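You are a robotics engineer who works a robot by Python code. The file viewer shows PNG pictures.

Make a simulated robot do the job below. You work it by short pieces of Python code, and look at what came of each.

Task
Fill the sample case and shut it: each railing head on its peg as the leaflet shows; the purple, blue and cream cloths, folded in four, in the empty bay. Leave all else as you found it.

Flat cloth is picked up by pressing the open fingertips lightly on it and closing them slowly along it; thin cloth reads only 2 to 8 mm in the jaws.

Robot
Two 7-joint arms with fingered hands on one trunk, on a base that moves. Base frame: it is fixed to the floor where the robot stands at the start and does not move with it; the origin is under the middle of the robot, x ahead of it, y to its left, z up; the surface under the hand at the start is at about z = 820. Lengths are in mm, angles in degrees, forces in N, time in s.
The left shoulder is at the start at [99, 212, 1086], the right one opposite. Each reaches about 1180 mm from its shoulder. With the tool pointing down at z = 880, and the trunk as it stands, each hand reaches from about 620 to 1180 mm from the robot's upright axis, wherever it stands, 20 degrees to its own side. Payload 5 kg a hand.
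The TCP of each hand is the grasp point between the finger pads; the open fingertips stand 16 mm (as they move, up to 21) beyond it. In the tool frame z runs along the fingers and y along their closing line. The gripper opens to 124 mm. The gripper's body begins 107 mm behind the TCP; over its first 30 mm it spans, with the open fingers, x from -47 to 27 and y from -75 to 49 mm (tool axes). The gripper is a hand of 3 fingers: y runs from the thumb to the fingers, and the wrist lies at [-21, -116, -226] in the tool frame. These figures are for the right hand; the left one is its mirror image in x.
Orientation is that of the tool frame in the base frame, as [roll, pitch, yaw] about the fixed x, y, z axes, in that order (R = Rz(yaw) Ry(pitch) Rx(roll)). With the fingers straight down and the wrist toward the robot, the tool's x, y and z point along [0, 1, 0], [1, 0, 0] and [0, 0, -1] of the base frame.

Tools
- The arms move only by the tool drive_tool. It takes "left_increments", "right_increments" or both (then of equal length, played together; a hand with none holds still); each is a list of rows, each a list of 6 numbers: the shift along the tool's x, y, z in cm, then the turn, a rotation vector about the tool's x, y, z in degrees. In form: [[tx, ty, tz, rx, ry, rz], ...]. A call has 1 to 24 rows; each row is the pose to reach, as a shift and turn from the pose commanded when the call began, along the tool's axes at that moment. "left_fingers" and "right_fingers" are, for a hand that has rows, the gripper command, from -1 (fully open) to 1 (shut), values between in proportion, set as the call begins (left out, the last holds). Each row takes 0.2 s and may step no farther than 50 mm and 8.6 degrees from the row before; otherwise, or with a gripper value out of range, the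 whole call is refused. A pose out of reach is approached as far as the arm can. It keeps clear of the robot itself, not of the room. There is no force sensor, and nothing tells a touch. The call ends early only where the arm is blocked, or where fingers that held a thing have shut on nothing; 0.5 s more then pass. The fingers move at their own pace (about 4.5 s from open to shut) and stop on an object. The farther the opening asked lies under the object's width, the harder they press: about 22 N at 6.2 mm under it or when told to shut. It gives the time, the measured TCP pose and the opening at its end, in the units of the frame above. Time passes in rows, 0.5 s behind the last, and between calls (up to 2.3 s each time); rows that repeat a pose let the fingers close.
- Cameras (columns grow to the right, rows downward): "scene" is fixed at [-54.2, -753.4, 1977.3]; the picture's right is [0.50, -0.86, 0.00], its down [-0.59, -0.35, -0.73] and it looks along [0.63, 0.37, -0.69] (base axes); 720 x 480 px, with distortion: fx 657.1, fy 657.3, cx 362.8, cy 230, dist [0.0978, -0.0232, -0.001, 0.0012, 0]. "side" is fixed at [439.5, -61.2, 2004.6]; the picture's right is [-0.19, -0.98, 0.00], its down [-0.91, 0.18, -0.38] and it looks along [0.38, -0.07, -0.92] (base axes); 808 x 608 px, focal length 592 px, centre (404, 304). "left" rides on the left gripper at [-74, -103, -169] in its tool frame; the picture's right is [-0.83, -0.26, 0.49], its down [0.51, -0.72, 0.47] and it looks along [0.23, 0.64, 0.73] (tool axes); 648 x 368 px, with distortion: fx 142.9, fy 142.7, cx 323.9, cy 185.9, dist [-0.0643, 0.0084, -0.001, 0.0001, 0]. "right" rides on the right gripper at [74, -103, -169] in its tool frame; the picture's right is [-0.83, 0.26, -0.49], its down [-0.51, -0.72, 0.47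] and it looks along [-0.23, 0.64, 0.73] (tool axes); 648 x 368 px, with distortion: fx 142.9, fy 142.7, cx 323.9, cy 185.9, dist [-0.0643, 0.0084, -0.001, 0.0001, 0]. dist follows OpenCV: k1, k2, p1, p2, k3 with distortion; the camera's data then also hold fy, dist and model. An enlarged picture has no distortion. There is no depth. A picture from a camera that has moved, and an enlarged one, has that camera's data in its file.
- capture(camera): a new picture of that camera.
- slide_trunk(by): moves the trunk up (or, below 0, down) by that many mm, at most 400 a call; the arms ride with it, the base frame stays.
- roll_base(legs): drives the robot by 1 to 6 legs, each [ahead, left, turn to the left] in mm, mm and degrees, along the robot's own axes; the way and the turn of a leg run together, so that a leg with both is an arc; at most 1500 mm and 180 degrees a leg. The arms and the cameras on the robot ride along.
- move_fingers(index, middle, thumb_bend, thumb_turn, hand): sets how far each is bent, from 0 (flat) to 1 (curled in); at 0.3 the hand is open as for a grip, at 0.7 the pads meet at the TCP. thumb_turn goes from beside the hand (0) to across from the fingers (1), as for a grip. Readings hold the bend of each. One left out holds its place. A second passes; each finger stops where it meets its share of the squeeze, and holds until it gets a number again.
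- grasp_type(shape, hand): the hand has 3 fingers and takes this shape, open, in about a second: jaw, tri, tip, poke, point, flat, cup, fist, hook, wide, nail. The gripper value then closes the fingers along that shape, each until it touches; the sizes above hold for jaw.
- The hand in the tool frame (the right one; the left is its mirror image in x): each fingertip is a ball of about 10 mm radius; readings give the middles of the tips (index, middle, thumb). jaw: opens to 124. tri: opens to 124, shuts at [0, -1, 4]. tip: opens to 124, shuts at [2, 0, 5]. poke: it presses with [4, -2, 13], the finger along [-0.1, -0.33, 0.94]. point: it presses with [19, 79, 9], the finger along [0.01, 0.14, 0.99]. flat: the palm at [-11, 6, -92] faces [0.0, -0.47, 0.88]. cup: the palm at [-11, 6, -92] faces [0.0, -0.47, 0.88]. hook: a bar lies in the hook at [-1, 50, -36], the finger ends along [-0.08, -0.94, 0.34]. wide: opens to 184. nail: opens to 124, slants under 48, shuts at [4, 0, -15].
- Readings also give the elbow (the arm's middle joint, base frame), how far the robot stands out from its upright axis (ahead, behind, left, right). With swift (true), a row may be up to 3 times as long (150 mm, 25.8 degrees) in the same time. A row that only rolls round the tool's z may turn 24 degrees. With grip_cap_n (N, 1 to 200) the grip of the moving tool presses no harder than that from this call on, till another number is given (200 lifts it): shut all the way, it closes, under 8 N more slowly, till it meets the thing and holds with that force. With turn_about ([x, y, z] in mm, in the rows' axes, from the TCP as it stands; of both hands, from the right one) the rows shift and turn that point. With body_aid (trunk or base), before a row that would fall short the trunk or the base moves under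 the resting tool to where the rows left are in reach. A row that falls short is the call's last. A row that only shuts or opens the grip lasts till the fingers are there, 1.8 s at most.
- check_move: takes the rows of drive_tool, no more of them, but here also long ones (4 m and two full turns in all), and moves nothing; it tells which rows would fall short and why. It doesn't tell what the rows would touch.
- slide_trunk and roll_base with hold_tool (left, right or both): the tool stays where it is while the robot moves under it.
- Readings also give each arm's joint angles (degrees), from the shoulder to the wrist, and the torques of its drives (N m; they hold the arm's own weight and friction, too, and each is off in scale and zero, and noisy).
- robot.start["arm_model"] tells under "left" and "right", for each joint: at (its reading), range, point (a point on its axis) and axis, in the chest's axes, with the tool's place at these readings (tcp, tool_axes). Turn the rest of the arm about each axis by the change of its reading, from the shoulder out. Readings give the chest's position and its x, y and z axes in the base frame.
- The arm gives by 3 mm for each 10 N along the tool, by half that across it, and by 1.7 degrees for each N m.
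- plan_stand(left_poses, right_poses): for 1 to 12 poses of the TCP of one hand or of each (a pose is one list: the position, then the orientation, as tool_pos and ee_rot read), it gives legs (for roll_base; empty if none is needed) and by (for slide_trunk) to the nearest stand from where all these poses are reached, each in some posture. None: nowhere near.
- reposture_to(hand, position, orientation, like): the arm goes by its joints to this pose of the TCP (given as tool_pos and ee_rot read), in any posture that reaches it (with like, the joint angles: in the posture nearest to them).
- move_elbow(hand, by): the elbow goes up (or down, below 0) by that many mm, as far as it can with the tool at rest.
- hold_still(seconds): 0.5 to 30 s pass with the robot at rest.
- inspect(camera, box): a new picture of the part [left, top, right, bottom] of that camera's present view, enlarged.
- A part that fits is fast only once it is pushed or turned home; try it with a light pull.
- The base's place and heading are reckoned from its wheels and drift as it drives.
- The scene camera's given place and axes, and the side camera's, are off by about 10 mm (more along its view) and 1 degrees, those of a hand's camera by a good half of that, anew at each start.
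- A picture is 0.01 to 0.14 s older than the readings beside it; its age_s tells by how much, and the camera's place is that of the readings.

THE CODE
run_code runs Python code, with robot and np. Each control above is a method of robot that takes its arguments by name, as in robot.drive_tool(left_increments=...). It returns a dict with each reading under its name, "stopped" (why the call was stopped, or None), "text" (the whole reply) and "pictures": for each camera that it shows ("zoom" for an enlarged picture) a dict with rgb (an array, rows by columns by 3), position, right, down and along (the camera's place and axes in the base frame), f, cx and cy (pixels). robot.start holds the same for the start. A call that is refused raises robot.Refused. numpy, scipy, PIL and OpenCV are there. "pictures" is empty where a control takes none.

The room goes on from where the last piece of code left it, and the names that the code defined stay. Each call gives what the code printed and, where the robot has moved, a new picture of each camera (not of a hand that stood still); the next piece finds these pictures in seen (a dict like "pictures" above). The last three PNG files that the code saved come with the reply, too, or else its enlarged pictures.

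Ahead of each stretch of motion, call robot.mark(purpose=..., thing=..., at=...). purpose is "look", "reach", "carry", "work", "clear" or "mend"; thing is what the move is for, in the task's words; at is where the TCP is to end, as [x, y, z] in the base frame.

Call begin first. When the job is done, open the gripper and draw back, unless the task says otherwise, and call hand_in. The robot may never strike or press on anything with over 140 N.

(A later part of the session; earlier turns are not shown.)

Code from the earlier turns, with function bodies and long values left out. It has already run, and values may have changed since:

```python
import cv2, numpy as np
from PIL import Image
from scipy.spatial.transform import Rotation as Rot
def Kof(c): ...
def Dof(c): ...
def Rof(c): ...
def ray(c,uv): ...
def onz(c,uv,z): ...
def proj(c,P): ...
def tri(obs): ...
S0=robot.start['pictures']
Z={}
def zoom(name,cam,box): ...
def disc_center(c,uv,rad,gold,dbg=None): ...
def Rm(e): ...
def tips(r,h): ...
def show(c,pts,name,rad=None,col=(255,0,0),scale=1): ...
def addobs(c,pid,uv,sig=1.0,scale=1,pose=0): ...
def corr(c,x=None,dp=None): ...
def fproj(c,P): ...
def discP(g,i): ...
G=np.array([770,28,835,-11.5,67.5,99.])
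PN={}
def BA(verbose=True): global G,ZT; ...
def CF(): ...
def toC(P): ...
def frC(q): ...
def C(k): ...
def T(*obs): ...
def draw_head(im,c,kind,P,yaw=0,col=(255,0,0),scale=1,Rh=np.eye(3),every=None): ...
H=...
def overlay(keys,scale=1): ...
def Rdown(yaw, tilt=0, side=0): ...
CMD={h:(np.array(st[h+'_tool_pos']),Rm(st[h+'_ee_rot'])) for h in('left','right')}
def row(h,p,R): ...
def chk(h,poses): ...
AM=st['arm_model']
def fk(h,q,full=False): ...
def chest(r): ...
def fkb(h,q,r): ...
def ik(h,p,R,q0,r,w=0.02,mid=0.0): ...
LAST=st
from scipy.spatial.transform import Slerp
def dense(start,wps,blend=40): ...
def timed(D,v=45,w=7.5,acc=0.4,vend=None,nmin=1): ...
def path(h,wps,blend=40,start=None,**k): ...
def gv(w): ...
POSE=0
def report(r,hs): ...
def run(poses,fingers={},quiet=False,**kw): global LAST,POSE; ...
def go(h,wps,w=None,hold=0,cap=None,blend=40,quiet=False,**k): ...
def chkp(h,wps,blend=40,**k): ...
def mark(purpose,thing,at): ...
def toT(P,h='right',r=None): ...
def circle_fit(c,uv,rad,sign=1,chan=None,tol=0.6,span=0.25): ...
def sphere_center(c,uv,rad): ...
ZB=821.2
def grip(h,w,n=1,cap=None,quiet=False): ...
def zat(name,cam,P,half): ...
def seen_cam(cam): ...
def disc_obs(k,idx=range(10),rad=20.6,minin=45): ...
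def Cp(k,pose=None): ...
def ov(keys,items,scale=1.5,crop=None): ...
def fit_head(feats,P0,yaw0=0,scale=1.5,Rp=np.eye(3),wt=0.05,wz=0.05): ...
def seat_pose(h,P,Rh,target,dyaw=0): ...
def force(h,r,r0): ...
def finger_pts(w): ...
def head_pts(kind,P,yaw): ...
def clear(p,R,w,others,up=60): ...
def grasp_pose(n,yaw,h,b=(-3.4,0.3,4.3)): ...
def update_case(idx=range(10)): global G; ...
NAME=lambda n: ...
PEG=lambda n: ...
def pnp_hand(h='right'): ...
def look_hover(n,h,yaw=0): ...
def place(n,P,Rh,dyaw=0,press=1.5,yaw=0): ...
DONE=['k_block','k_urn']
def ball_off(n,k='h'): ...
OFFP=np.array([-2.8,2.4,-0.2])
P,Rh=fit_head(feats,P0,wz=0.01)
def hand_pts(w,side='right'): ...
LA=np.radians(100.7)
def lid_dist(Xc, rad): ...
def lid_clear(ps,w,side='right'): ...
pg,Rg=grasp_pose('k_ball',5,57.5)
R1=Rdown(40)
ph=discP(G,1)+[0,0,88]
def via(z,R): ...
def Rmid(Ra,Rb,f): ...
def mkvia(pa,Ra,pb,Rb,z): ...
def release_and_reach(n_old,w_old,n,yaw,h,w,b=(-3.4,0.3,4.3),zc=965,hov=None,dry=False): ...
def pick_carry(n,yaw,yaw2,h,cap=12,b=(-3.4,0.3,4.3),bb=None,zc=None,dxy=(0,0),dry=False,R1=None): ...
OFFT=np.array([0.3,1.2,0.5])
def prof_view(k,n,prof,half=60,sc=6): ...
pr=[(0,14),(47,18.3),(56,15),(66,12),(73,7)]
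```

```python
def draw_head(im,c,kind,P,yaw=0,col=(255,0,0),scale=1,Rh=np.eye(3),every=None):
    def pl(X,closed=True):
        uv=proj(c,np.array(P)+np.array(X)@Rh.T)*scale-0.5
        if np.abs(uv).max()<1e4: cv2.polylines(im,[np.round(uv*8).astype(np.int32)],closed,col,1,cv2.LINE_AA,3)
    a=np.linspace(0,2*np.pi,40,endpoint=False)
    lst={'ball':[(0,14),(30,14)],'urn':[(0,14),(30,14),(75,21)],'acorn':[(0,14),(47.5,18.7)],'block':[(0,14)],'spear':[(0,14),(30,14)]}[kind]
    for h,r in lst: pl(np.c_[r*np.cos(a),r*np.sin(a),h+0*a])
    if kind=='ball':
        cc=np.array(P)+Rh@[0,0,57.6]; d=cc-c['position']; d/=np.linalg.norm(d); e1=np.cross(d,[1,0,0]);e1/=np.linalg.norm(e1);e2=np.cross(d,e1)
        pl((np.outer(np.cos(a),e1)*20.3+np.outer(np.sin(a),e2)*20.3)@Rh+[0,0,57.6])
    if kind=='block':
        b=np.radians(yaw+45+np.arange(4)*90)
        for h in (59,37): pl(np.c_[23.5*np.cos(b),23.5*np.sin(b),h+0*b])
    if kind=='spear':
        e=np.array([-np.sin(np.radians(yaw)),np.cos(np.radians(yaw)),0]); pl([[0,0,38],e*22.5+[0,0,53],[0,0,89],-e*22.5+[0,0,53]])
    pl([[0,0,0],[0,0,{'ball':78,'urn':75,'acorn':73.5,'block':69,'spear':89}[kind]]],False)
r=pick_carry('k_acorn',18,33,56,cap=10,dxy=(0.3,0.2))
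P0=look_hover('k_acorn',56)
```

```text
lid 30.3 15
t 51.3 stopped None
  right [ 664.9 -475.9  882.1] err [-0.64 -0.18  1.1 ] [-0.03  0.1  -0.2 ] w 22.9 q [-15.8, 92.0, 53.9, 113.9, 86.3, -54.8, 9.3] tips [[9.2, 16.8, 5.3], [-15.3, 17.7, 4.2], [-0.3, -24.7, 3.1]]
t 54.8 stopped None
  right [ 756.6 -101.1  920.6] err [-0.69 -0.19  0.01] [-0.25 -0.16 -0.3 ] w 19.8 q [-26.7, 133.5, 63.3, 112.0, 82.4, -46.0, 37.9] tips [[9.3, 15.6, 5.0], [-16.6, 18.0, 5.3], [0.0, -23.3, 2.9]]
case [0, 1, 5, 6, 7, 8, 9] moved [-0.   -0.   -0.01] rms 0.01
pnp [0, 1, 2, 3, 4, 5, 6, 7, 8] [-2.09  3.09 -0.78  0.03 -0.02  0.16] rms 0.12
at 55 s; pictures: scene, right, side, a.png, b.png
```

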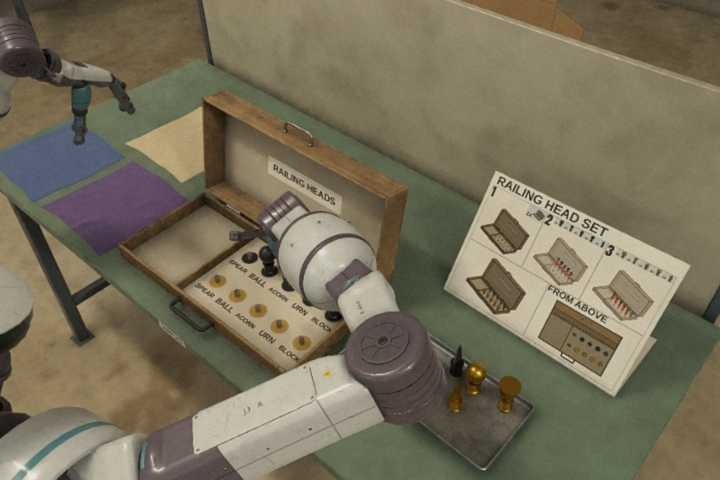

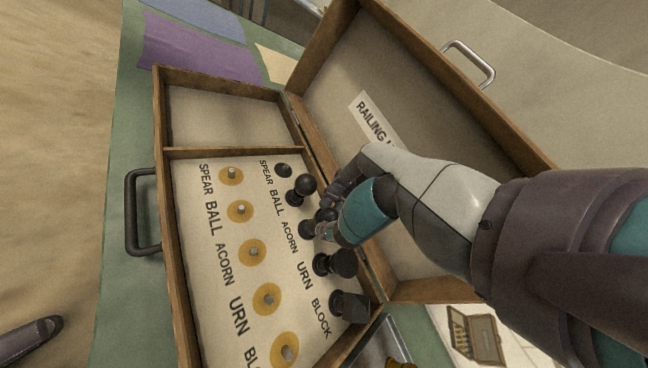

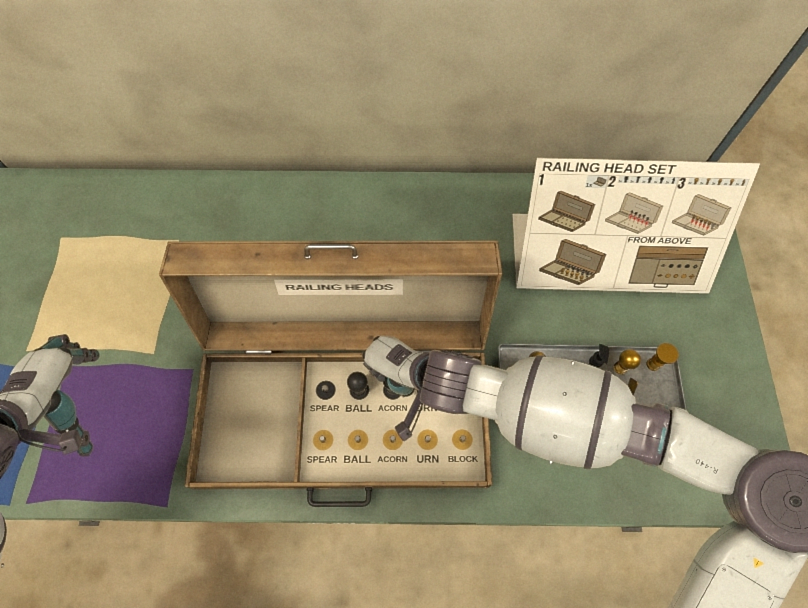

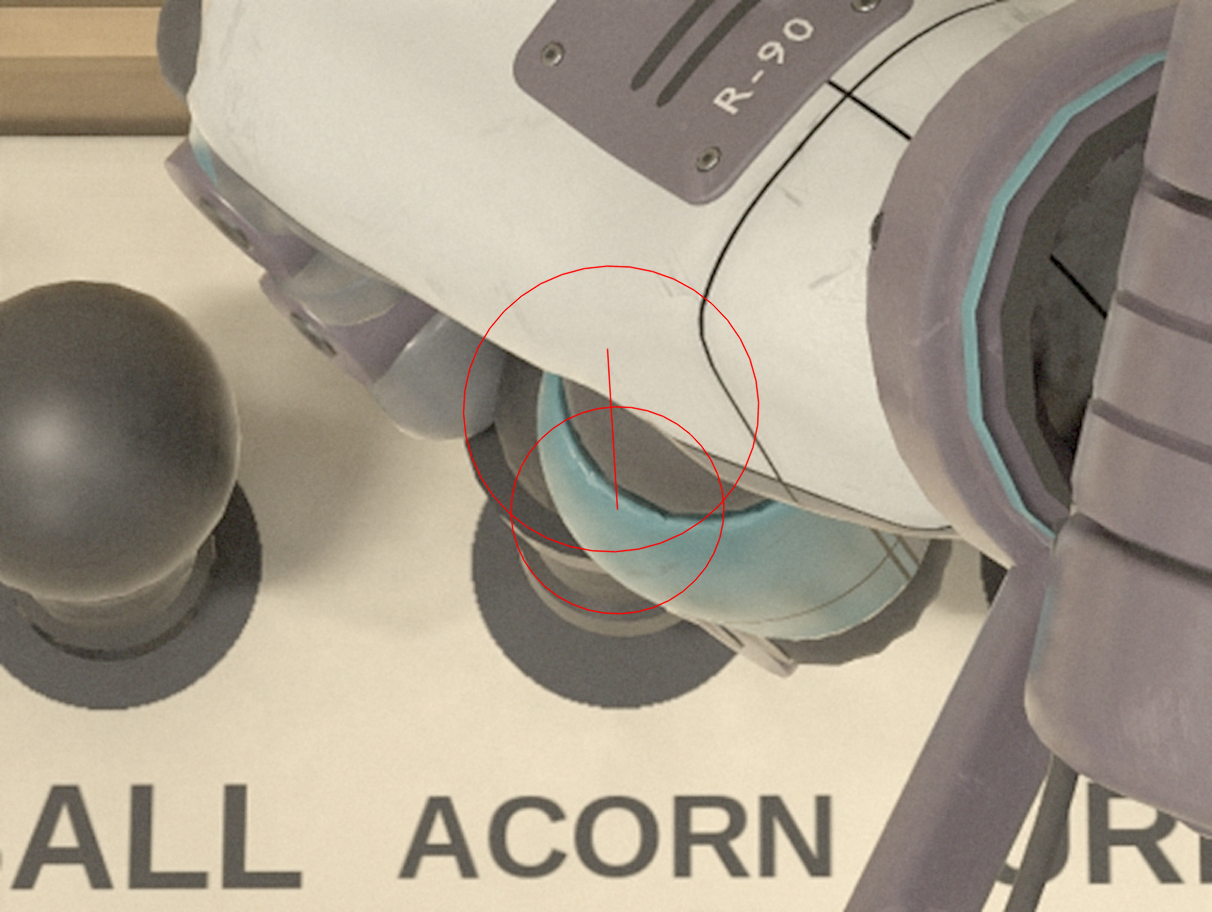

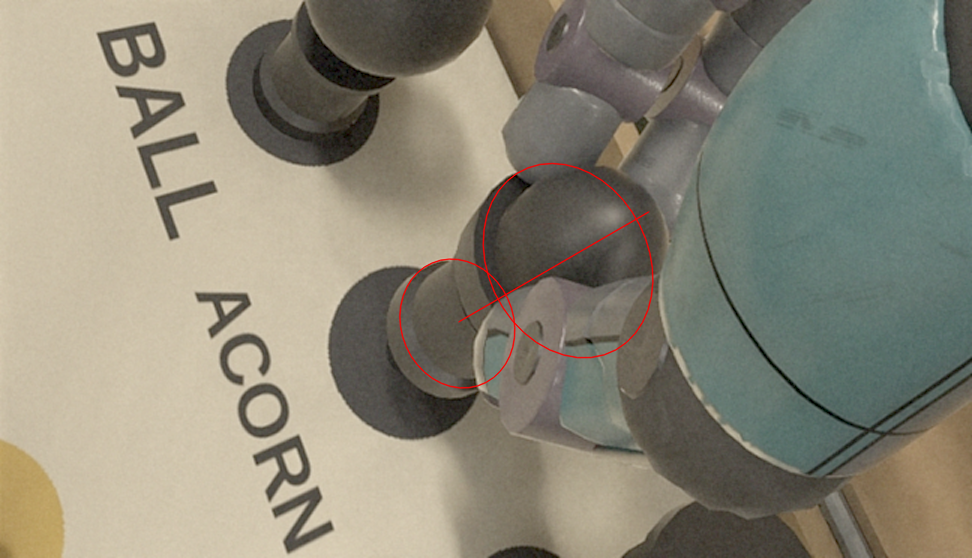

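```python
feats=[('s','ring',(0,14),[(519,550),(540,597),(580,627),(625,636),(668,627)]),('s','ring',(47.5,18.7),[(466,440),(490,500),(530,535),(580,555)]),
('h','ring',(0,14),[(388,330),(400,290),(400,365),(430,391),(462,397)]),('h','ring',(47.5,18.7),[(473,260),(480,215),(500,183),(490,303)])]
P,Rh=fit_head(feats,P0,wz=0.01)
ov(['s','h'],[('acorn',P,0,Rh)])
```

```text
base [ 754.67 -101.38  856.95] rel [-2.17 -0.34 -3.14] tilt [-0.64  2.25] yaw -3.4 rms 0.22 sd [ 0.3   0.15  0.74  0.26  0.29 26.8 ]
at 55 s; pictures: a.png, b.png
```

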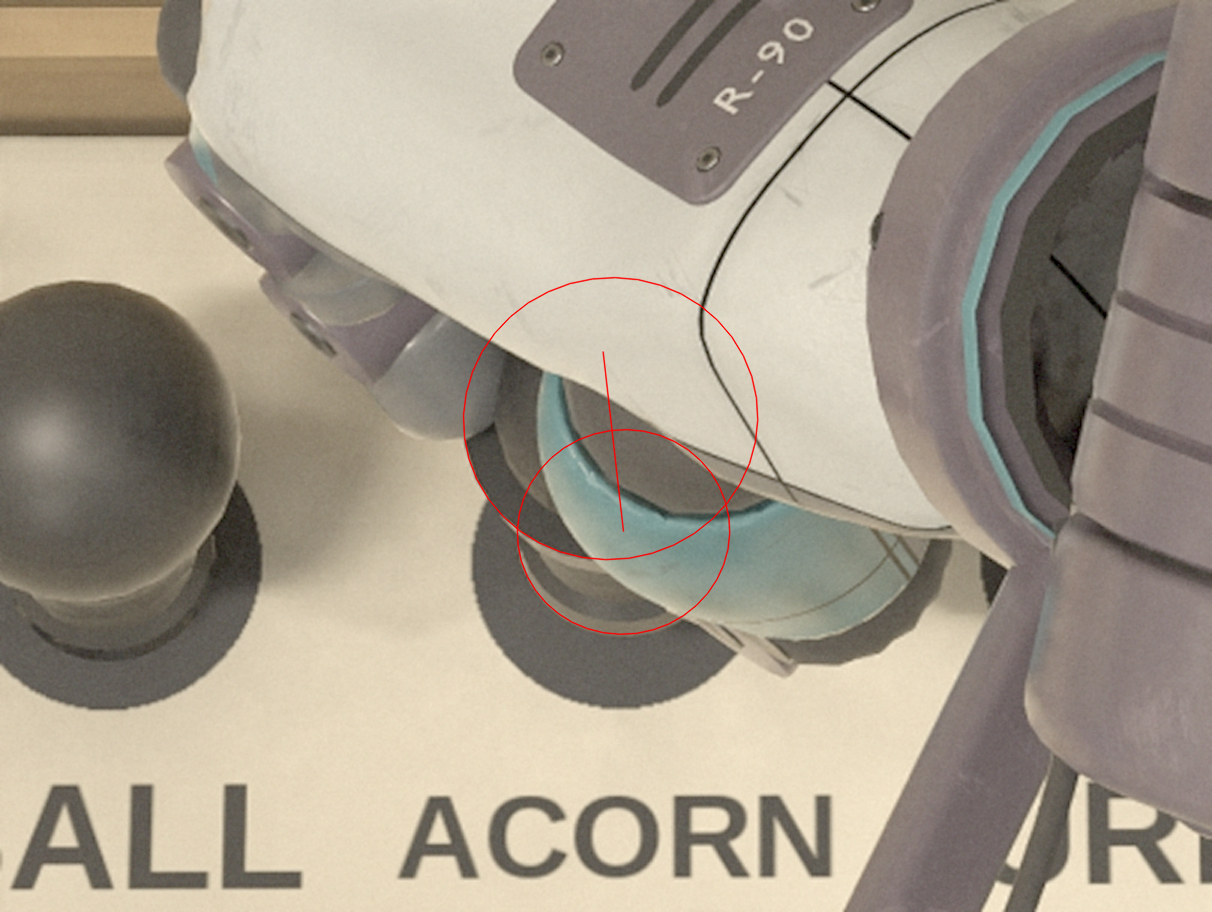

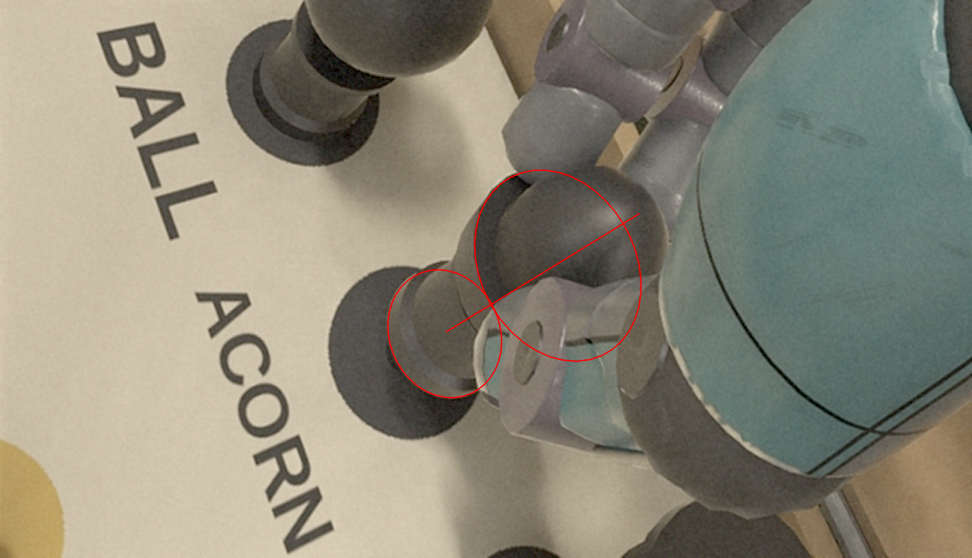

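```python
r=place('k_acorn',P,Rh)
def manifold(h,p,R,r=None,n=60,seed=0):
    r=r or LAST;lo,hi=np.array(AM[h]['range']).T;rng=np.random.default_rng(seed);out=[]
    for _ in range(n):
        q0=rng.uniform(lo,hi);q,e=ik(h,np.array(p,float),R,q0,r,w=1e-4)
        if e<0.3: out.append((fkb(h,q,r)[2][3].round(),q.round()))
    return out
for nm,p,y in [('peg0',discP(G,0)+[0,0,66],G[3]),('peg5',discP(G,5)+[0,0,66],G[3])]:
    print(nm)
    for e,q in sorted(manifold('right',p,Rdown(y),n=40),key=lambda a:a[0][2]): print('  ',e,q)
```

```text
in-hand base [-2.6  -1.69 62.89]
t 56.1 stopped None
  right [ 757.  -101.3  895.9] err [ 0.03 -0.02 -0.39] [0.17 0.27 0.21] w 19.6 q [-28.4, 132.7, 62.0, 113.3, 77.0, -42.8, 40.8] tips [[9.3, 15.6, 5.0], [-16.6, 18.0, 5.3], [0.0, -23.3, 2.9]]
force [ 2.71  0.65 -0.29]
peg0
   [418. -48. 767.] [  77.  -19.  -15.  105.  -26. -114.   16.]
   [408. -25. 769.] [  76.  -22.  -13.  105.  151.  112. -168.]
   [ 523. -307.  881.] [  98.   15.  -50.  105.   26. -114.   62.]
   [ 523. -307.  881.] [  98.   15.  -50.  105.   26. -114.   62.]
   [ 523. -307.  881.] [  98.   15.  -50.  105. -154.  114. -118.]
   [ 524. -310.  884.] [  98.   15.  -50.  105.   26. -114.   63.]
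   [ 542. -369.  989.] [ 112.   23.  -68.  105.   43. -104.   77.]
   [ 543. -375. 1005.] [ 114.   24.  -71.  105.   45. -103.   79.]
   [ 544. -376. 1011.] [ 115.   24.  -72.  105. -134.  102. -100.]
   [ 544. -378. 1015.] [ 116.   24.  -73.  105.   46. -101.   80.]
   [ 545. -387. 1057.] [122.  26. -80. 105.  51. -97.  84.]
   [ 545. -391. 1087.] [126.  26. -85. 105.  54. -94.  87.]
   [ 545. -391. 1087.] [126.  26. -85. 105.  54. -94.  87.]
   [ 543. -392. 1109.] [ 129.   26.  -89.  105. -124.   91.  -91.]
   [ 543. -392. 1118.] [ 130.   26.  -90.  105. -123.   90.  -91.]
   [ 531. -379. 1214.] [ 144.   25. -107.  105. -114.   78.  -84.]
   [ 491. -309. 1345.] [ 162.   15. -130.  105.   78.  -58.  103.]
   [ 467. -262. 1390.] [ 169.    9. -139.  105.   84.  -49.  105.]
peg5
   [ 540. -361.  970.] [ 110.   22.  -67.  118.   43. -114.   86.]
   [ 540. -361.  970.] [ 110.   22.  -67.  118.   43. -114.   86.]
   [ 544. -372. 1002.] [ 114.   24.  -72.  118. -133.  111.  -90.]
   [ 544. -374. 1009.] [ 115.   24.  -73.  118.   48. -110.   91.]
   [ 545. -377. 1021.] [ 117.   24.  -75.  118.   49. -109.   92.]
   [ 546. -381. 1041.] [ 119.   25.  -78.  118. -129.  107.  -86.]
   [ 546. -385. 1062.] [ 122.   25.  -81.  118.   53. -104.   95.]
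   [ 546. -387. 1082.] [ 125.   26.  -84.  118. -125.  102.  -83.]
   [ 546. -388. 1086.] [ 126.   26.  -84.  118.   55. -102.   97.]
   [ 545. -389. 1099.] [ 128.   26.  -86.  118. -123.  100.  -82.]
   [ 536. -385. 1186.] [ 140.   25.  -99.  118. -117.   90.  -76.]
   [ 463. -287. 1390.] [ 169.   12. -131.  118.   78.  -59.  115.]
   [ 463. -287. 1390.] [ 169.   12. -131.  118.   78.  -59.  115.]
at 56 s; pictures: scene, right, side, a.png
```

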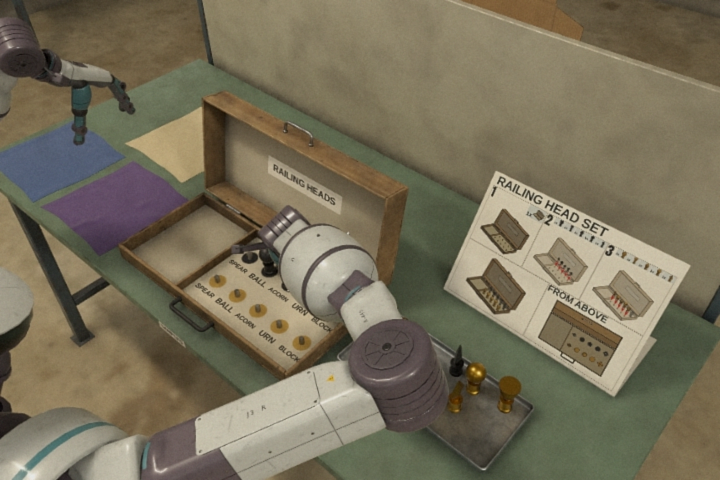

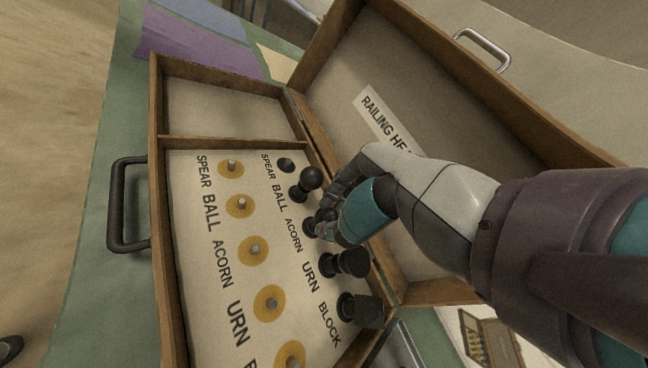

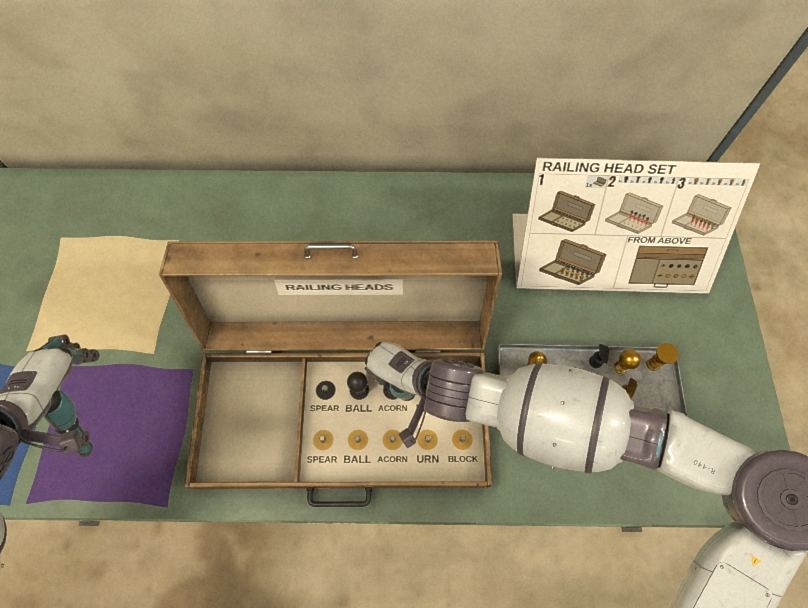

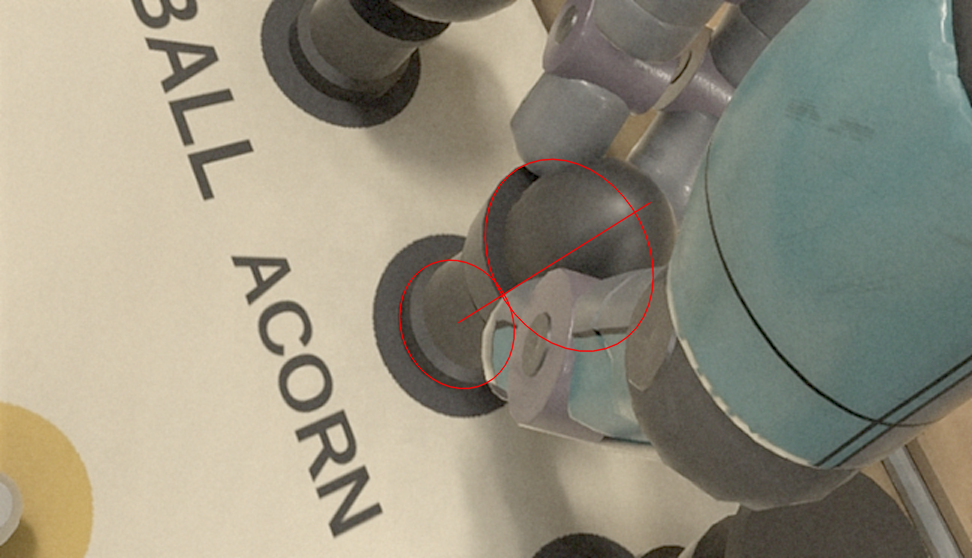

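```python
def swivel_scan(h,p,R,q0,r=None,step=6,n=40):
    r=r or LAST;lo,hi=np.array(AM[h]['range']).T
    def J(q):
        P,RR,pts,ax=fkb(h,q,r);return np.array([np.r_[np.cross(ax[i],P-pts[i])/1000,ax[i]] for i in range(7)]).T
    q0,e=ik(h,np.array(p,float),R,np.array(q0,float),r);out=[]
    for sgn in(1,-1):
        q=q0.copy();d0=None;L=[]
        for _ in range(n):
            d=np.linalg.svd(J(q))[2][-1]
            if d0 is None: d=d*sgn*np.sign(d[0])
            elif d@d0<0:d=-d
            d0=d;q2=q+step*d
            if (q2<lo+1).any() or (q2>hi-1).any():break
            q,e=ik(h,np.array(p,float),R,q2,r);L.append(q)
        out=out+L if sgn==1 else L[::-1]+[q0]+out
    return out
for n,y in [('k_spear',98),('g_spear',74),('k_spear',40),('g_block',54)]:
    pg,Rg=grasp_pose(n,y,62);print(n,y)
    for q in swivel_scan('right',pg+[0,0,50],Rg,[-15,100,50,90,120,-70,-y+20],step=8)[::3]: print('  ',q.round(),fkb('right',q,LAST)[2][3].round())
for sd_ in(0,15,25,35):
    R=Rdown(G[3],0,sd_);q,e=ik('right',discP(G,0)+[0,0,66],R,np.array(LAST['right_joint angles']),LAST);print(sd_,R@[-21,-116,-226],q.round(),e.round(1))
```

```text
k_spear 98
   [ -62.  116.  113.   68.  119. -104.  -86.] [ 339. -627. 1067.]
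   [-50. 115.  94.  68. 126. -99. -89.] [ 332. -630. 1104.]
   [-38. 115.  75.  68. 133. -95. -93.] [ 329. -629. 1141.]
   [-27. 118.  57.  68. 141. -91. -97.] [ 329. -622. 1181.]
   [ -17.  122.   39.   68.  151.  -87. -103.] [ 334. -606. 1224.]
   [ -11.  128.   22.   68.  163.  -84. -110.] [ 346. -579. 1270.]
g_spear 74
   [-61.  99. 108.  86. 122. -86. -67.] [ 209. -678. 1083.]
   [-45.  99.  90.  86. 125. -84. -69.] [ 206. -679. 1101.]
   [-30.  99.  72.  86. 128. -82. -70.] [ 204. -678. 1120.]
   [-15. 100.  53.  86. 131. -80. -72.] [ 203. -677. 1141.]
   [ -1. 103.  35.  86. 136. -77. -75.] [ 202. -672. 1172.]
   [  9. 109.  18.  86. 145. -72. -81.] [ 206. -660. 1219.]
   [ 13. 118.   4.  86. 158. -67. -90.] [ 220. -633. 1281.]
k_spear 40
   [-61. 101. 107.  91. 107. -68. -30.] [ 228. -674. 1081.]
   [-46. 101.  89.  91. 110. -65. -31.] [ 224. -674. 1104.]
   [-30. 101.  71.  91. 113. -62. -32.] [ 222. -674. 1126.]
   [-16. 103.  53.  91. 118. -59. -34.] [ 220. -671. 1153.]
   [ -3. 107.  36.  91. 124. -54. -37.] [ 220. -664. 1189.]
   [  7. 113.  19.  91. 135. -49. -43.] [ 225. -649. 1239.]
   [ 11. 120.   7.  91. 149. -43. -53.] [ 237. -622. 1294.]
g_block 54
   [-60. 104. 107. 106. 107. -67. -26.] [ 245. -668. 1080.]
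   [-45. 103.  89. 106. 110. -63. -27.] [ 241. -669. 1108.]
   [-30. 104.  71. 106. 114. -60. -29.] [ 237. -668. 1135.]
   [-15. 106.  54. 106. 118. -56. -31.] [ 235. -664. 1168.]
   [ -2. 110.  36. 106. 124. -50. -35.] [ 233. -655. 1211.]
   [  8. 116.  21. 106. 135. -44. -42.] [ 236. -634. 1267.]
   [ 12. 125.  10. 106. 149. -38. -53.] [ 244. -602. 1325.]
0 [-117.88    1.3   226.  ] [-50. 146.  90. 111.  56. -83.  89.] 34.2
15 [-128.8   -55.44  212.86] [-51. 146.  90. 111.  55. -76.  97.] 3.1
25 [-135.56  -90.56  195.95] [-40. 144.  74. 113.  56. -59. 110.] 0.0
35 [-141.66 -122.26  173.08] [-47. 139.  80. 115.  49. -54. 114.] 0.0
at 56 s; pictures: none, as the robot has not moved
```

```python
pg,Rg=grasp_pose('k_spear',97,62,b=(-1.5,0,4.3))
for q in swivel_scan('right',pg,Rg,[130,64,-75,68,130,-95,-90],step=8)[::3]: print('  ',q.round(),fkb('right',q,LAST)[2][3].round())
def track(h,ps,q,r=None):
    out=[]
    for p,R in ps:
        q,e=ik(h,np.array(p,float),R,q,r or LAST,w=0.05);out.append((q,e))
    return out
def jsim(qa,qb):
    for f in np.linspace(0,1,11):
        q=qa+(qb-qa)*f;p,R,pts,_=fkb('right',q,LAST);print('   ',toC(p).round(),'zaxis',R[:,2].round(2),'elbow',pts[3].round(),lid_clear([(p,R),(p,R)],30))
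qa=track('right',path('right',[(CMD['right'][0]+[0,0,80],CMD['right'][1]),(frC([-90,-420,1010]),Rdown(55))]),np.array(LAST['right_joint angles']))[-1][0];print(qa)
for q1 in(100,125):
    qb,e=ik('right',pg+[-30,0,110],Rg,np.array([q1,64,-75+(130-q1),68,130,-95,-90.]),LAST);print(qb.round(),e)
    jsim(qa,qb)
```

```text
[  95.   57.  -33.   69.  102. -112.  -83.] [ 354. -601.  970.]
   [ 104.   62.  -51.   69.  111. -105.  -86.] [ 340. -620. 1014.]
   [115.  65. -69.  69. 119. -99. -88.] [ 332. -630. 1054.]
   [127.  66. -88.  69. 126. -94. -91.] [ 329. -633. 1091.]
   [ 139.   65. -107.   69.  134.  -90.  -95.] [ 329. -631. 1128.]
   [ 150.   63. -125.   69.  142.  -86.  -99.] [ 332. -623. 1168.]
   [ 160.   58. -143.   69.  152.  -83. -105.] [ 341. -607. 1211.]
[-17.96  98.23  70.29 115.34 114.89 -67.6  -22.37]
[ 113.   64.  -51.   72.  115. -111.  -78.] 0.0017202219621272378
    [ -90. -420. 1010.] zaxis [ 0.  0. -1.] elbow [ 189. -680. 1136.] 157.8
    [ -79. -489. 1014.] zaxis [ 0.01 -0.03 -1.  ] elbow [ 160. -686. 1127.] 184.8
    [ -75. -549. 1011.] zaxis [ 0.   -0.03 -1.  ] elbow [ 139. -689. 1108.] 226.1
    [ -75. -596.  999.] zaxis [-0.   -0.02 -1.  ] elbow [ 129. -690. 1082.] 263.1
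    [ -72. -626.  982.] zaxis [-0.01  0.01 -1.  ] elbow [ 132. -689. 1053.] 286.8
    [ -65. -639.  963.] zaxis [-0.01  0.05 -1.  ] elbow [ 147. -685. 1027.] 294.2
    [ -51. -638.  948.] zaxis [-0.02  0.07 -1.  ] elbow [ 174. -679. 1007.] 286.4
    [ -33. -625.  941.] zaxis [-0.02  0.09 -1.  ] elbow [ 210. -670.  998.] 267.0
    [ -11. -606.  946.] zaxis [-0.02  0.08 -1.  ] elbow [ 252. -658. 1001.] 241.5
    [  11. -586.  964.] zaxis [-0.01  0.05 -1.  ] elbow [ 294. -645. 1020.] 215.6
    [  31. -568.  997.] zaxis [-0.  0. -1.] elbow [ 332. -630. 1053.] 194.7
[ 127.   67.  -74.   72.  124. -105.  -82.] 0.000885334689453474
    [ -90. -420. 1010.] zaxis [ 0.  0. -1.] elbow [ 189. -680. 1136.] 157.8
    [ -80. -486. 1010.] zaxis [-0.   -0.02 -1.  ] elbow [ 161. -685. 1129.] 182.2
    [ -76. -541. 1003.] zaxis [-0.01 -0.02 -1.  ] elbow [ 141. -689. 1112.] 219.0
    [ -74. -582.  988.] zaxis [-0.02  0.01 -1.  ] elbow [ 132. -690. 1088.] 250.6
    [ -70. -607.  969.] zaxis [-0.02  0.05 -1.  ] elbow [ 136. -689. 1062.] 268.4
    [ -60. -615.  950.] zaxis [-0.03  0.08 -1.  ] elbow [ 153. -686. 1039.] 270.5
    [ -46. -611.  936.] zaxis [-0.03  0.11 -0.99] elbow [ 180. -680. 1025.] 259.2
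    [ -27. -598.  931.] zaxis [-0.03  0.12 -0.99] elbow [ 215. -673. 1022.] 239.5
    [  -6. -583.  939.] zaxis [-0.03  0.1  -0.99] elbow [ 253. -663. 1033.] 218.0
    [  14. -571.  961.] zaxis [-0.02  0.06 -1.  ] elbow [ 288. -652. 1060.] 201.1
    [  31. -568.  997.] zaxis [-0.  0. -1.] elbow [ 315. -640. 1100.] 194.7
at 56 s; pictures: none, as the robot has not moved
```

```python
DONE.append('k_acorn')
p0,R0=CMD['right'];pv=frC([-70,-400,1050]);Rv=Rdown(55)
wp=[(p0+[0,0,80],R0,35),(pv,Rv)];print(lid_clear(path('right',wp),44))
mark('clear',NAME('k_acorn'),pv)
grip('right',42,quiet=True)
go('right',wp)
def eul(R): return [float(x) for x in Rot.from_matrix(R).as_euler('xyz',degrees=True)]
def reposture(h,p,R,like):
    global LAST,POSE
    r=robot.reposture_to(hand=h,position=[float(x) for x in p],orientation=eul(R),like=[float(x) for x in like]);LAST=r;POSE+=1
    CMD[h]=(np.array(p,float),R);report(r,[h]);return r
pg,Rg=grasp_pose('k_spear',97,62,b=(-1.5,0,4.3))
mark('reach',NAME('k_spear'),pg)
qb,e=ik('right',pg+[-20,0,160],Rg,np.array([118,64,-55,72,115,-108,-78.]),LAST);print(qb,e)
r=reposture('right',pg+[-20,0,160],Rg,qb)
```

```text
28.1
t 59.9 stopped None
  right [ 638.3 -346.4 1050.2] err [-0.04 -0.06  0.2 ] [ 0.19 -0.25 -0.1 ] w 42.1 q [-15.7, 103.1, 70.5, 111.5, 117.2, -68.3, -21.0] tips [[8.9, 30.6, 5.3], [-14.5, 31.0, 4.1], [0.3, -32.4, 3.3]]
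[ 120.86   61.94  -55.33   67.85  116.18 -114.    -77.23] 0.0008253381180499507
t 69.0 stopped None
  right [ 716.4 -531.  1046.6] err [ 0.44 -0.16 -0.4 ] [-0.  -0.  -0.6] w 42.1 q [-12.0, 119.8, 46.8, 67.9, 146.9, -95.5, -93.3] tips [[8.9, 30.6, 5.3], [-14.5, 31.0, 4.1], [0.3, -32.4, 3.3]]
at 69 s; pictures: scene, right, side
```

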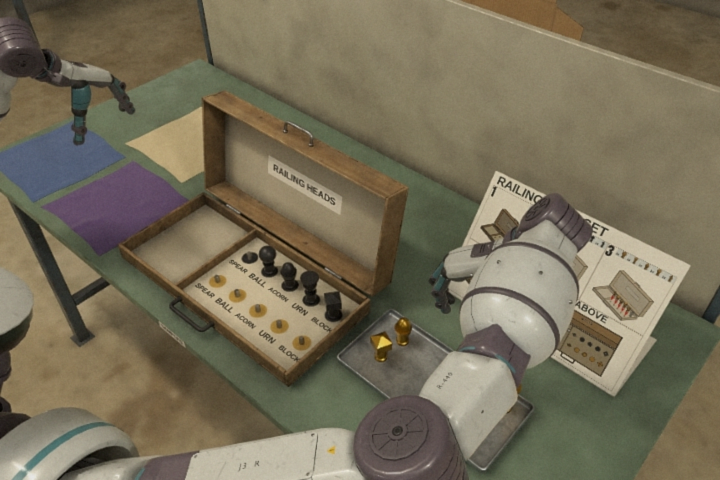

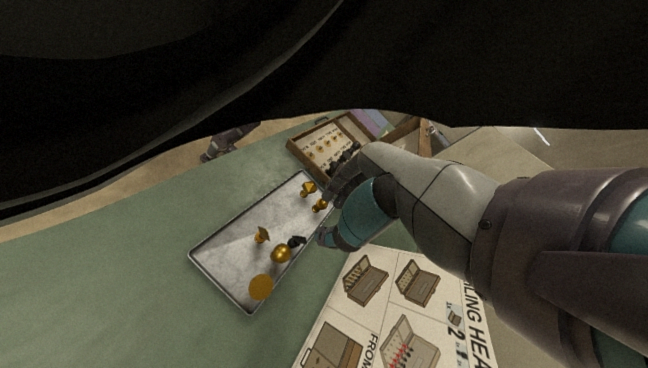

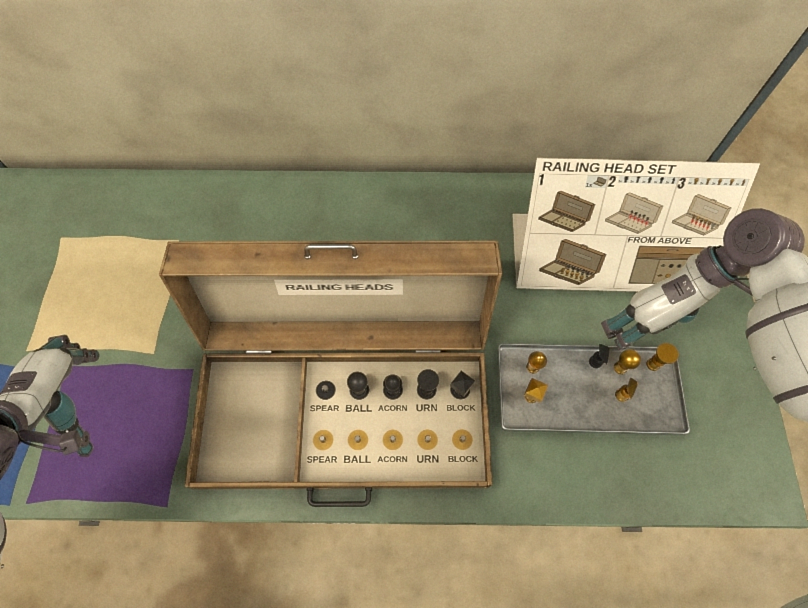

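```python
print(r['text'][-900:])
def try_route(n,yaw,side,yaw2,h=62,tilt=0):
    Rg=Rdown(yaw,tilt,side);pg=np.array([*H[n][:2],ZB+h])-Rg@[-1.5,0,4.3]-OFFT
    R1=Rdown(yaw2,tilt,side);ph=discP(G,PEG(n))+[0,0,26+h]-R1@[-1.5,0,4.3]-OFFP;zc=1005
    wp=[(pg+[0,0,60],Rg,10),(pg,Rg,0),(np.array([pg[0],pg[1],zc]),Rg,40)]+mkvia(pg,Rg,ph,R1,zc)+[(np.array([ph[0],ph[1],zc]),R1,25),(ph,R1),(ph-[0,0,28],R1)]
    print(n,yaw,side,yaw2,tilt,end=' ');return chkp('right',wp)
for a in [(97,0,0),(97,0,10),(97,0,15),(97,0,20),(97,15,-4),(97,20,-4),(97,10,0),(90,20,-11)]: try_route('k_spear',*a)
```

```text
0.97]
left_fingertips: [[-9.1, 70.9, 3.8], [16.2, 72.2, 5.2], [-0.7, -71.8, 2.0]]
left_joint angles: [120.2, 60.2, -47.4, 103.8, 71.3, -98.0, 34.8]
left_joint torques: [24.94, 1.92, 17.1, -2.44, -0.42, 1.31, -0.11]
left_elbow: [361.1, 613.9, 1083.0]
right_tool_pos: [716.4, -531.0, 1046.6]
right_ee_rot: [-180.0, 0.0, -173.6]
right_grip_width: 42.1
right_shape: jaw
right_bend: [0.56, 0.56, 0.56, 1.0]
right_fingertips: [[8.9, 30.6, 5.3], [-14.5, 31.0, 4.1], [0.3, -32.4, 3.3]]
right_joint angles: [-12.0, 119.8, 46.8, 67.9, 146.9, -95.5, -93.3]
right_joint torques: [34.88, 17.11, 13.43, -4.31, 1.35, -0.42, 0.14]
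right_elbow: [309.9, -614.0, 1241.2]
trunk travel left (down, up): [-274.0, 289.0]
robot x, y, heading: [0.9, -2.3, 0.0]
stands out: [850.0, 300.0, 710.0, 740.0]
chest position: [83.2, 0.3, 1097.5]
chest axes: [[0.8071, 0.0, -0.5904], [-0.0001, 1.0, -0.0001], [0.5904, 0.0001, 0.8071]]
k_spear 97 0 0 0 24 rows: right hand would fall short: row 20, 21, 22, 23, 24 (row 20: joint 2 at its end (1 is at the shoulder); short by 3.0 mm and 0.0 degrees; another posture of the arm reaches the last pose; with body_aid the robot looks for a place from which the rows are in reach)
k_spear 97 0 10 0 23 rows: right hand would fall short: row 20, 21, 22, 23 (row 20: joint 2 at its end (1 is at the shoulder); short by 23.0 mm and 3.0 degrees; another posture of the arm reaches the last pose; with body_aid the robot looks for a place from which the rows are in reach)
k_spear 97 0 15 0 23 rows: right hand would fall short: row 20, 21, 22, 23 (row 20: joint 2 at its end (1 is at the shoulder); short by 17.0 mm and 2.0 degrees; another posture of the arm reaches the last pose; with body_aid the robot looks for a place from which the rows are in reach)
k_spear 97 0 20 0 23 rows: right hand would fall short: row 20, 21, 22, 23 (row 20: joint 2 at its end (1 is at the shoulder); short by 11.0 mm and 1.0 degrees; another posture of the arm reaches the last pose; with body_aid the robot looks for a place from which the rows are in reach)
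k_spear 97 15 -4 0 24 rows: every row is in reach
k_spear 97 20 -4 0 24 rows: every row is in reach
k_spear 97 10 0 0 24 rows: right hand would fall short: row 21, 23 (row 21: joint 2 at its end (1 is at the shoulder); short by 5.0 mm and 1.0 degrees; another posture of the arm reaches the last pose; with body_aid the robot looks for a place from which the rows are in reach)
k_spear 90 20 -11 0 24 rows: every row is in reach
at 69 s; pictures: scene, side
```

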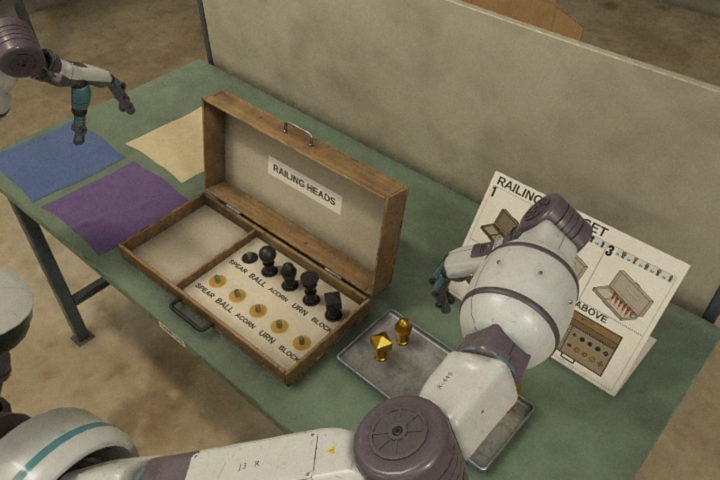

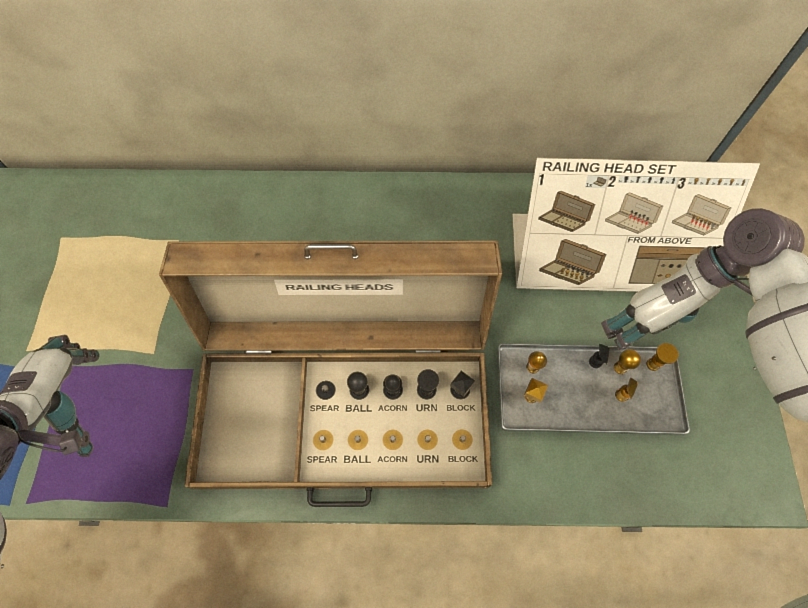

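```python
S0s=dict(S0['side'],cam='side');S0c=dict(S0['scene'],cam='scene')
LF=[tri([(corr(S0s),a),(corr(S0c),b)])[0] for a,b in [((536,157),(496,170)),((760,163),(690,265)),((712,293),(614,395)),((516,288),(443,289))]];print(np.array(LF))
LFP=np.array([LF[0]*(1-u)*(1-v)+LF[1]*u*(1-v)+LF[2]*u*v+LF[3]*(1-u)*v for u in np.linspace(0,1,30) for v in np.linspace(0,1,30)])
def gp2(n,R,h,b): return np.array([*H[n][:2],ZB+h])-R@np.array(b)-OFFT
oth={m:head_pts(m[2:],np.array([*H[m][:2],ZB]),H[m][2]) for m in H if m not in DONE+['k_spear']}
for y in (90,94,98):
    R=Rdown(y,0,18);p=gp2('k_spear',R,59,[-2,0,4.3]);F=hand_pts(20);X=F[:,:3]@R.T+p
    print(y,clear(p,R,19,oth),'leaflet',(np.linalg.norm(X[:,None]-LFP[None],axis=2)-F[:,3:]).min().round())
Rg=Rdown(94,0,18);pg=gp2('k_spear',Rg,59,[-2,0,4.3])
chkp('right',[(pg+[0,0,85],Rg),(pg,Rg)])
mark('reach',NAME('k_spear'),pg)
r=go('right',[(pg+[0,0,85],Rg),(pg+[0,0,48],Rg)],w=20,v=25,w_=None) if False else go('right',[(pg+[0,0,85],Rg),(pg+[0,0,48],Rg)],w=20,v=25)
PN['right',POSE]=np.r_[OFFT,0,0,0]
zat('h','right',[*H['k_spear'][:2],880],40);zat('s','side',[*H['k_spear'][:2],900],40)
ov(['h','s'],[(m[2:],[*H[m][:2],ZB],H[m][2]) for m in H if m not in DONE])
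```

```text
[[1084.9  -444.57 1083.13]
 [ 987.89 -855.77 1085.62]
 [ 835.32 -821.82  835.65]
 [ 935.53 -411.17  819.83]]
90 (0.6, 'g_ball') leaflet 129.0
94 (1.8, 'g_ball') leaflet 124.0
98 (2.9, 'g_ball') leaflet 120.0
7 rows: every row is in reach
t 71.5 stopped None
  right [ 736.4 -533.7  932.7] err [-0.47 -3.01  0.29] [ 0.2  -0.19 -0.26] w 20.2 q [-28.7, 129.1, 44.9, 53.6, 152.3, -102.0, -93.0] tips [[8.1, 19.3, 4.8], [-15.0, 20.0, 5.6], [-0.1, -20.7, 4.3]]
at 72 s; pictures: scene, right, side, a.png, b.png
```

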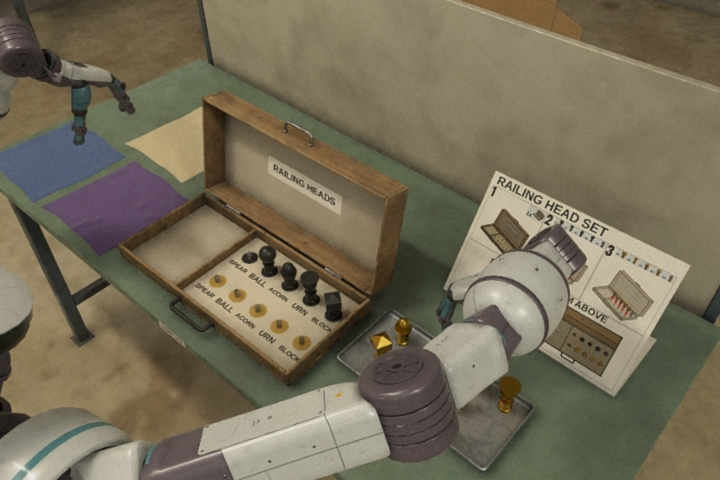

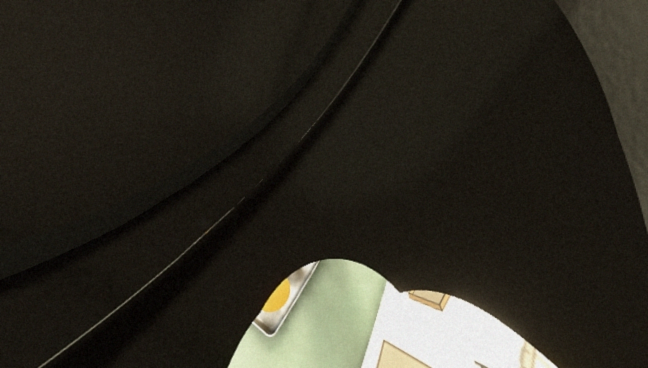

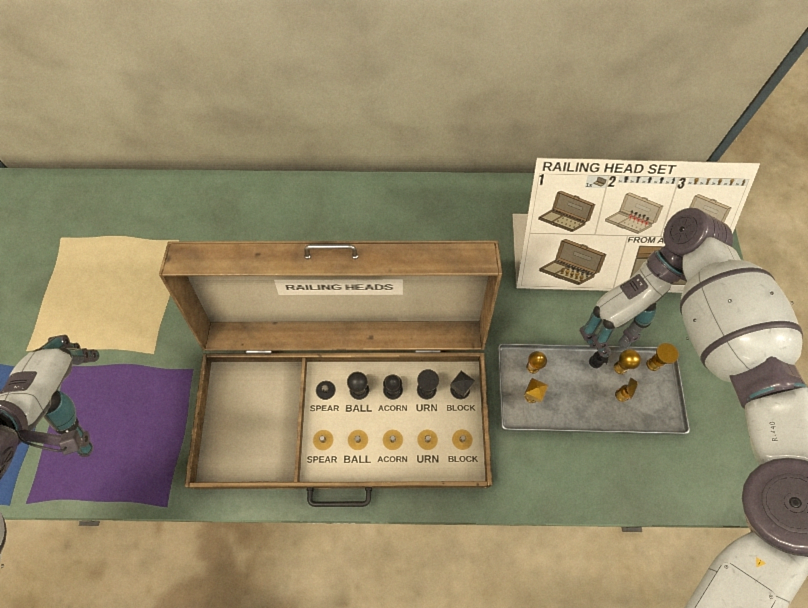

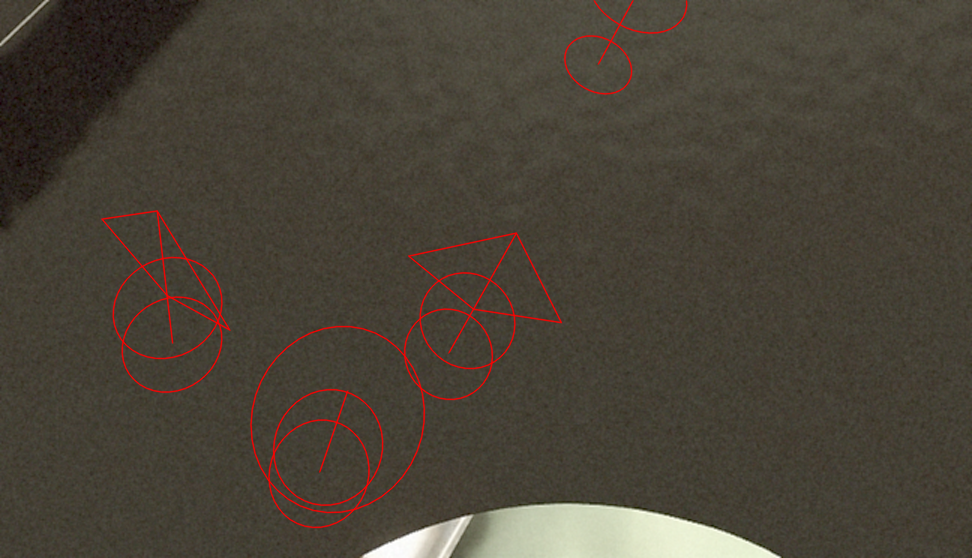

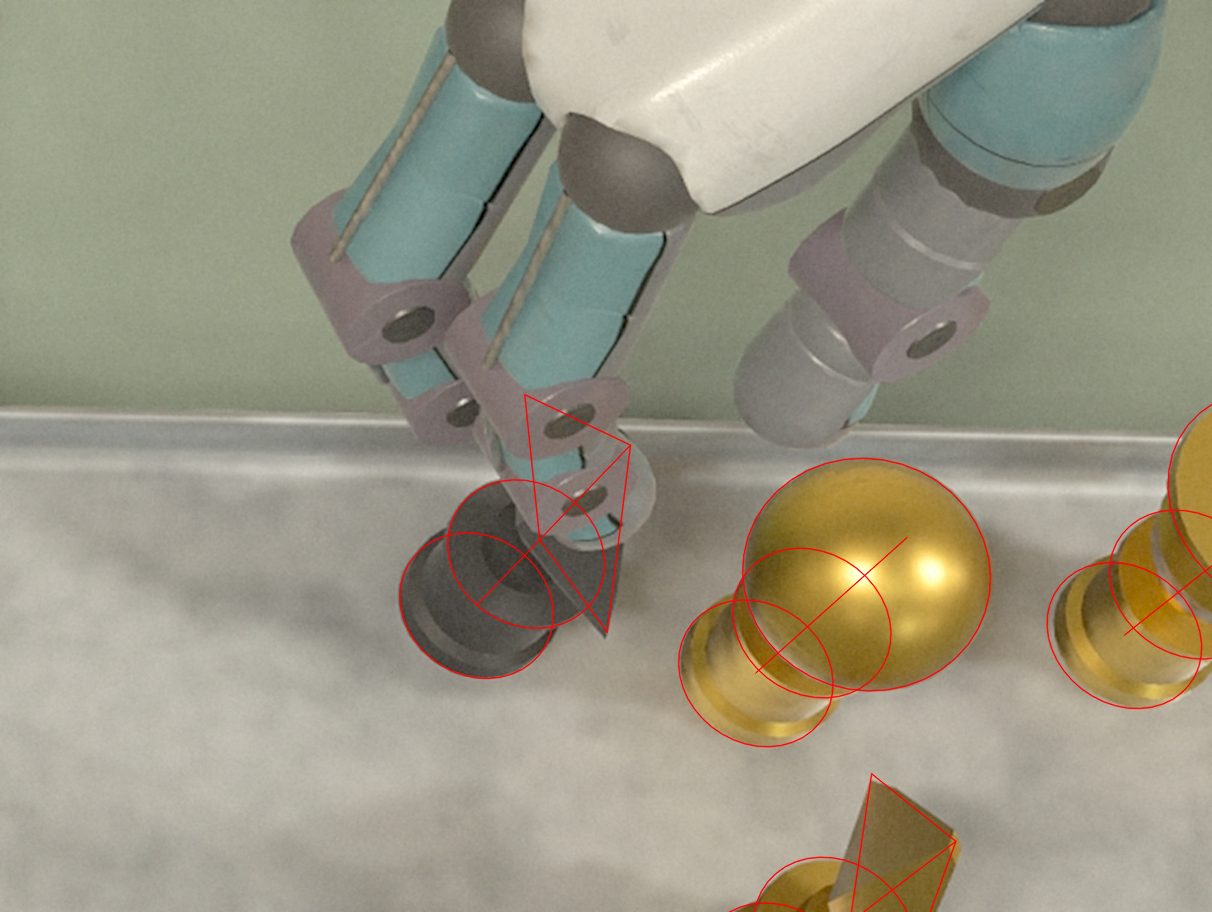

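```python
print(LAST['right_joint torques']);print([l for l in LAST['text'].split('\n') if not l.startswith('left')][:30])
TT=tips(LAST,'right');show(C('s'),TT,'a.png',10,scale=1.5)
print(onz(C('s'),np.array([795,388])/1.5,TT[2][2])-TT[2],onz(C('s'),np.array([594,490])/1.5,TT[0][2])-TT[0])
zat('c','scene',[*H['k_spear'][:2],930],45);show(C('c'),TT,'b.png',10,scale=1.5)
zoom('c2','scene',[420,200,610,380]);Image.fromarray(Z['c2']['rgb']).save('c.png')
```

```text
[41.02, 9.52, 9.53, -5.72, 1.16, -1.19, 0.09]
['t: 71.5', 'right_tool_pos: [736.4, -533.7, 932.7]', 'right_ee_rot: [179.8, -17.8, -176.2]', 'right_grip_width: 20.2', 'right_shape: jaw', 'right_bend: [0.64, 0.63, 0.64, 1.0]', 'right_fingertips: [[8.1, 19.3, 4.8], [-15.0, 20.0, 5.6], [-0.1, -20.7, 4.3]]', 'right_joint angles: [-28.7, 129.1, 44.9, 53.6, 152.3, -102.0, -93.0]', 'right_joint torques: [41.02, 9.52, 9.53, -5.72, 1.16, -1.19, 0.09]', 'right_elbow: [401.0, -566.8, 1198.9]', "right joints allow a turn about the tool's z of: [230.0, -20.0]", 'trunk travel left (down, up): [-275.0, 289.0]', 'robot x, y, heading: [1.0, -2.3, 0.0]', 'stands out: [890.0, 300.0, 710.0, 730.0]', 'chest position: [83.1, 0.2, 1097.5]', 'chest axes: [[0.8072, 0.0, -0.5903], [0.0, 1.0, 0.0], [0.5903, 0.0, 0.8072]]']
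[ 0.59  2.11 -0.  ] [-0.29  3.    0.  ]
at 72 s; pictures: a.png, b.png, c.png
```

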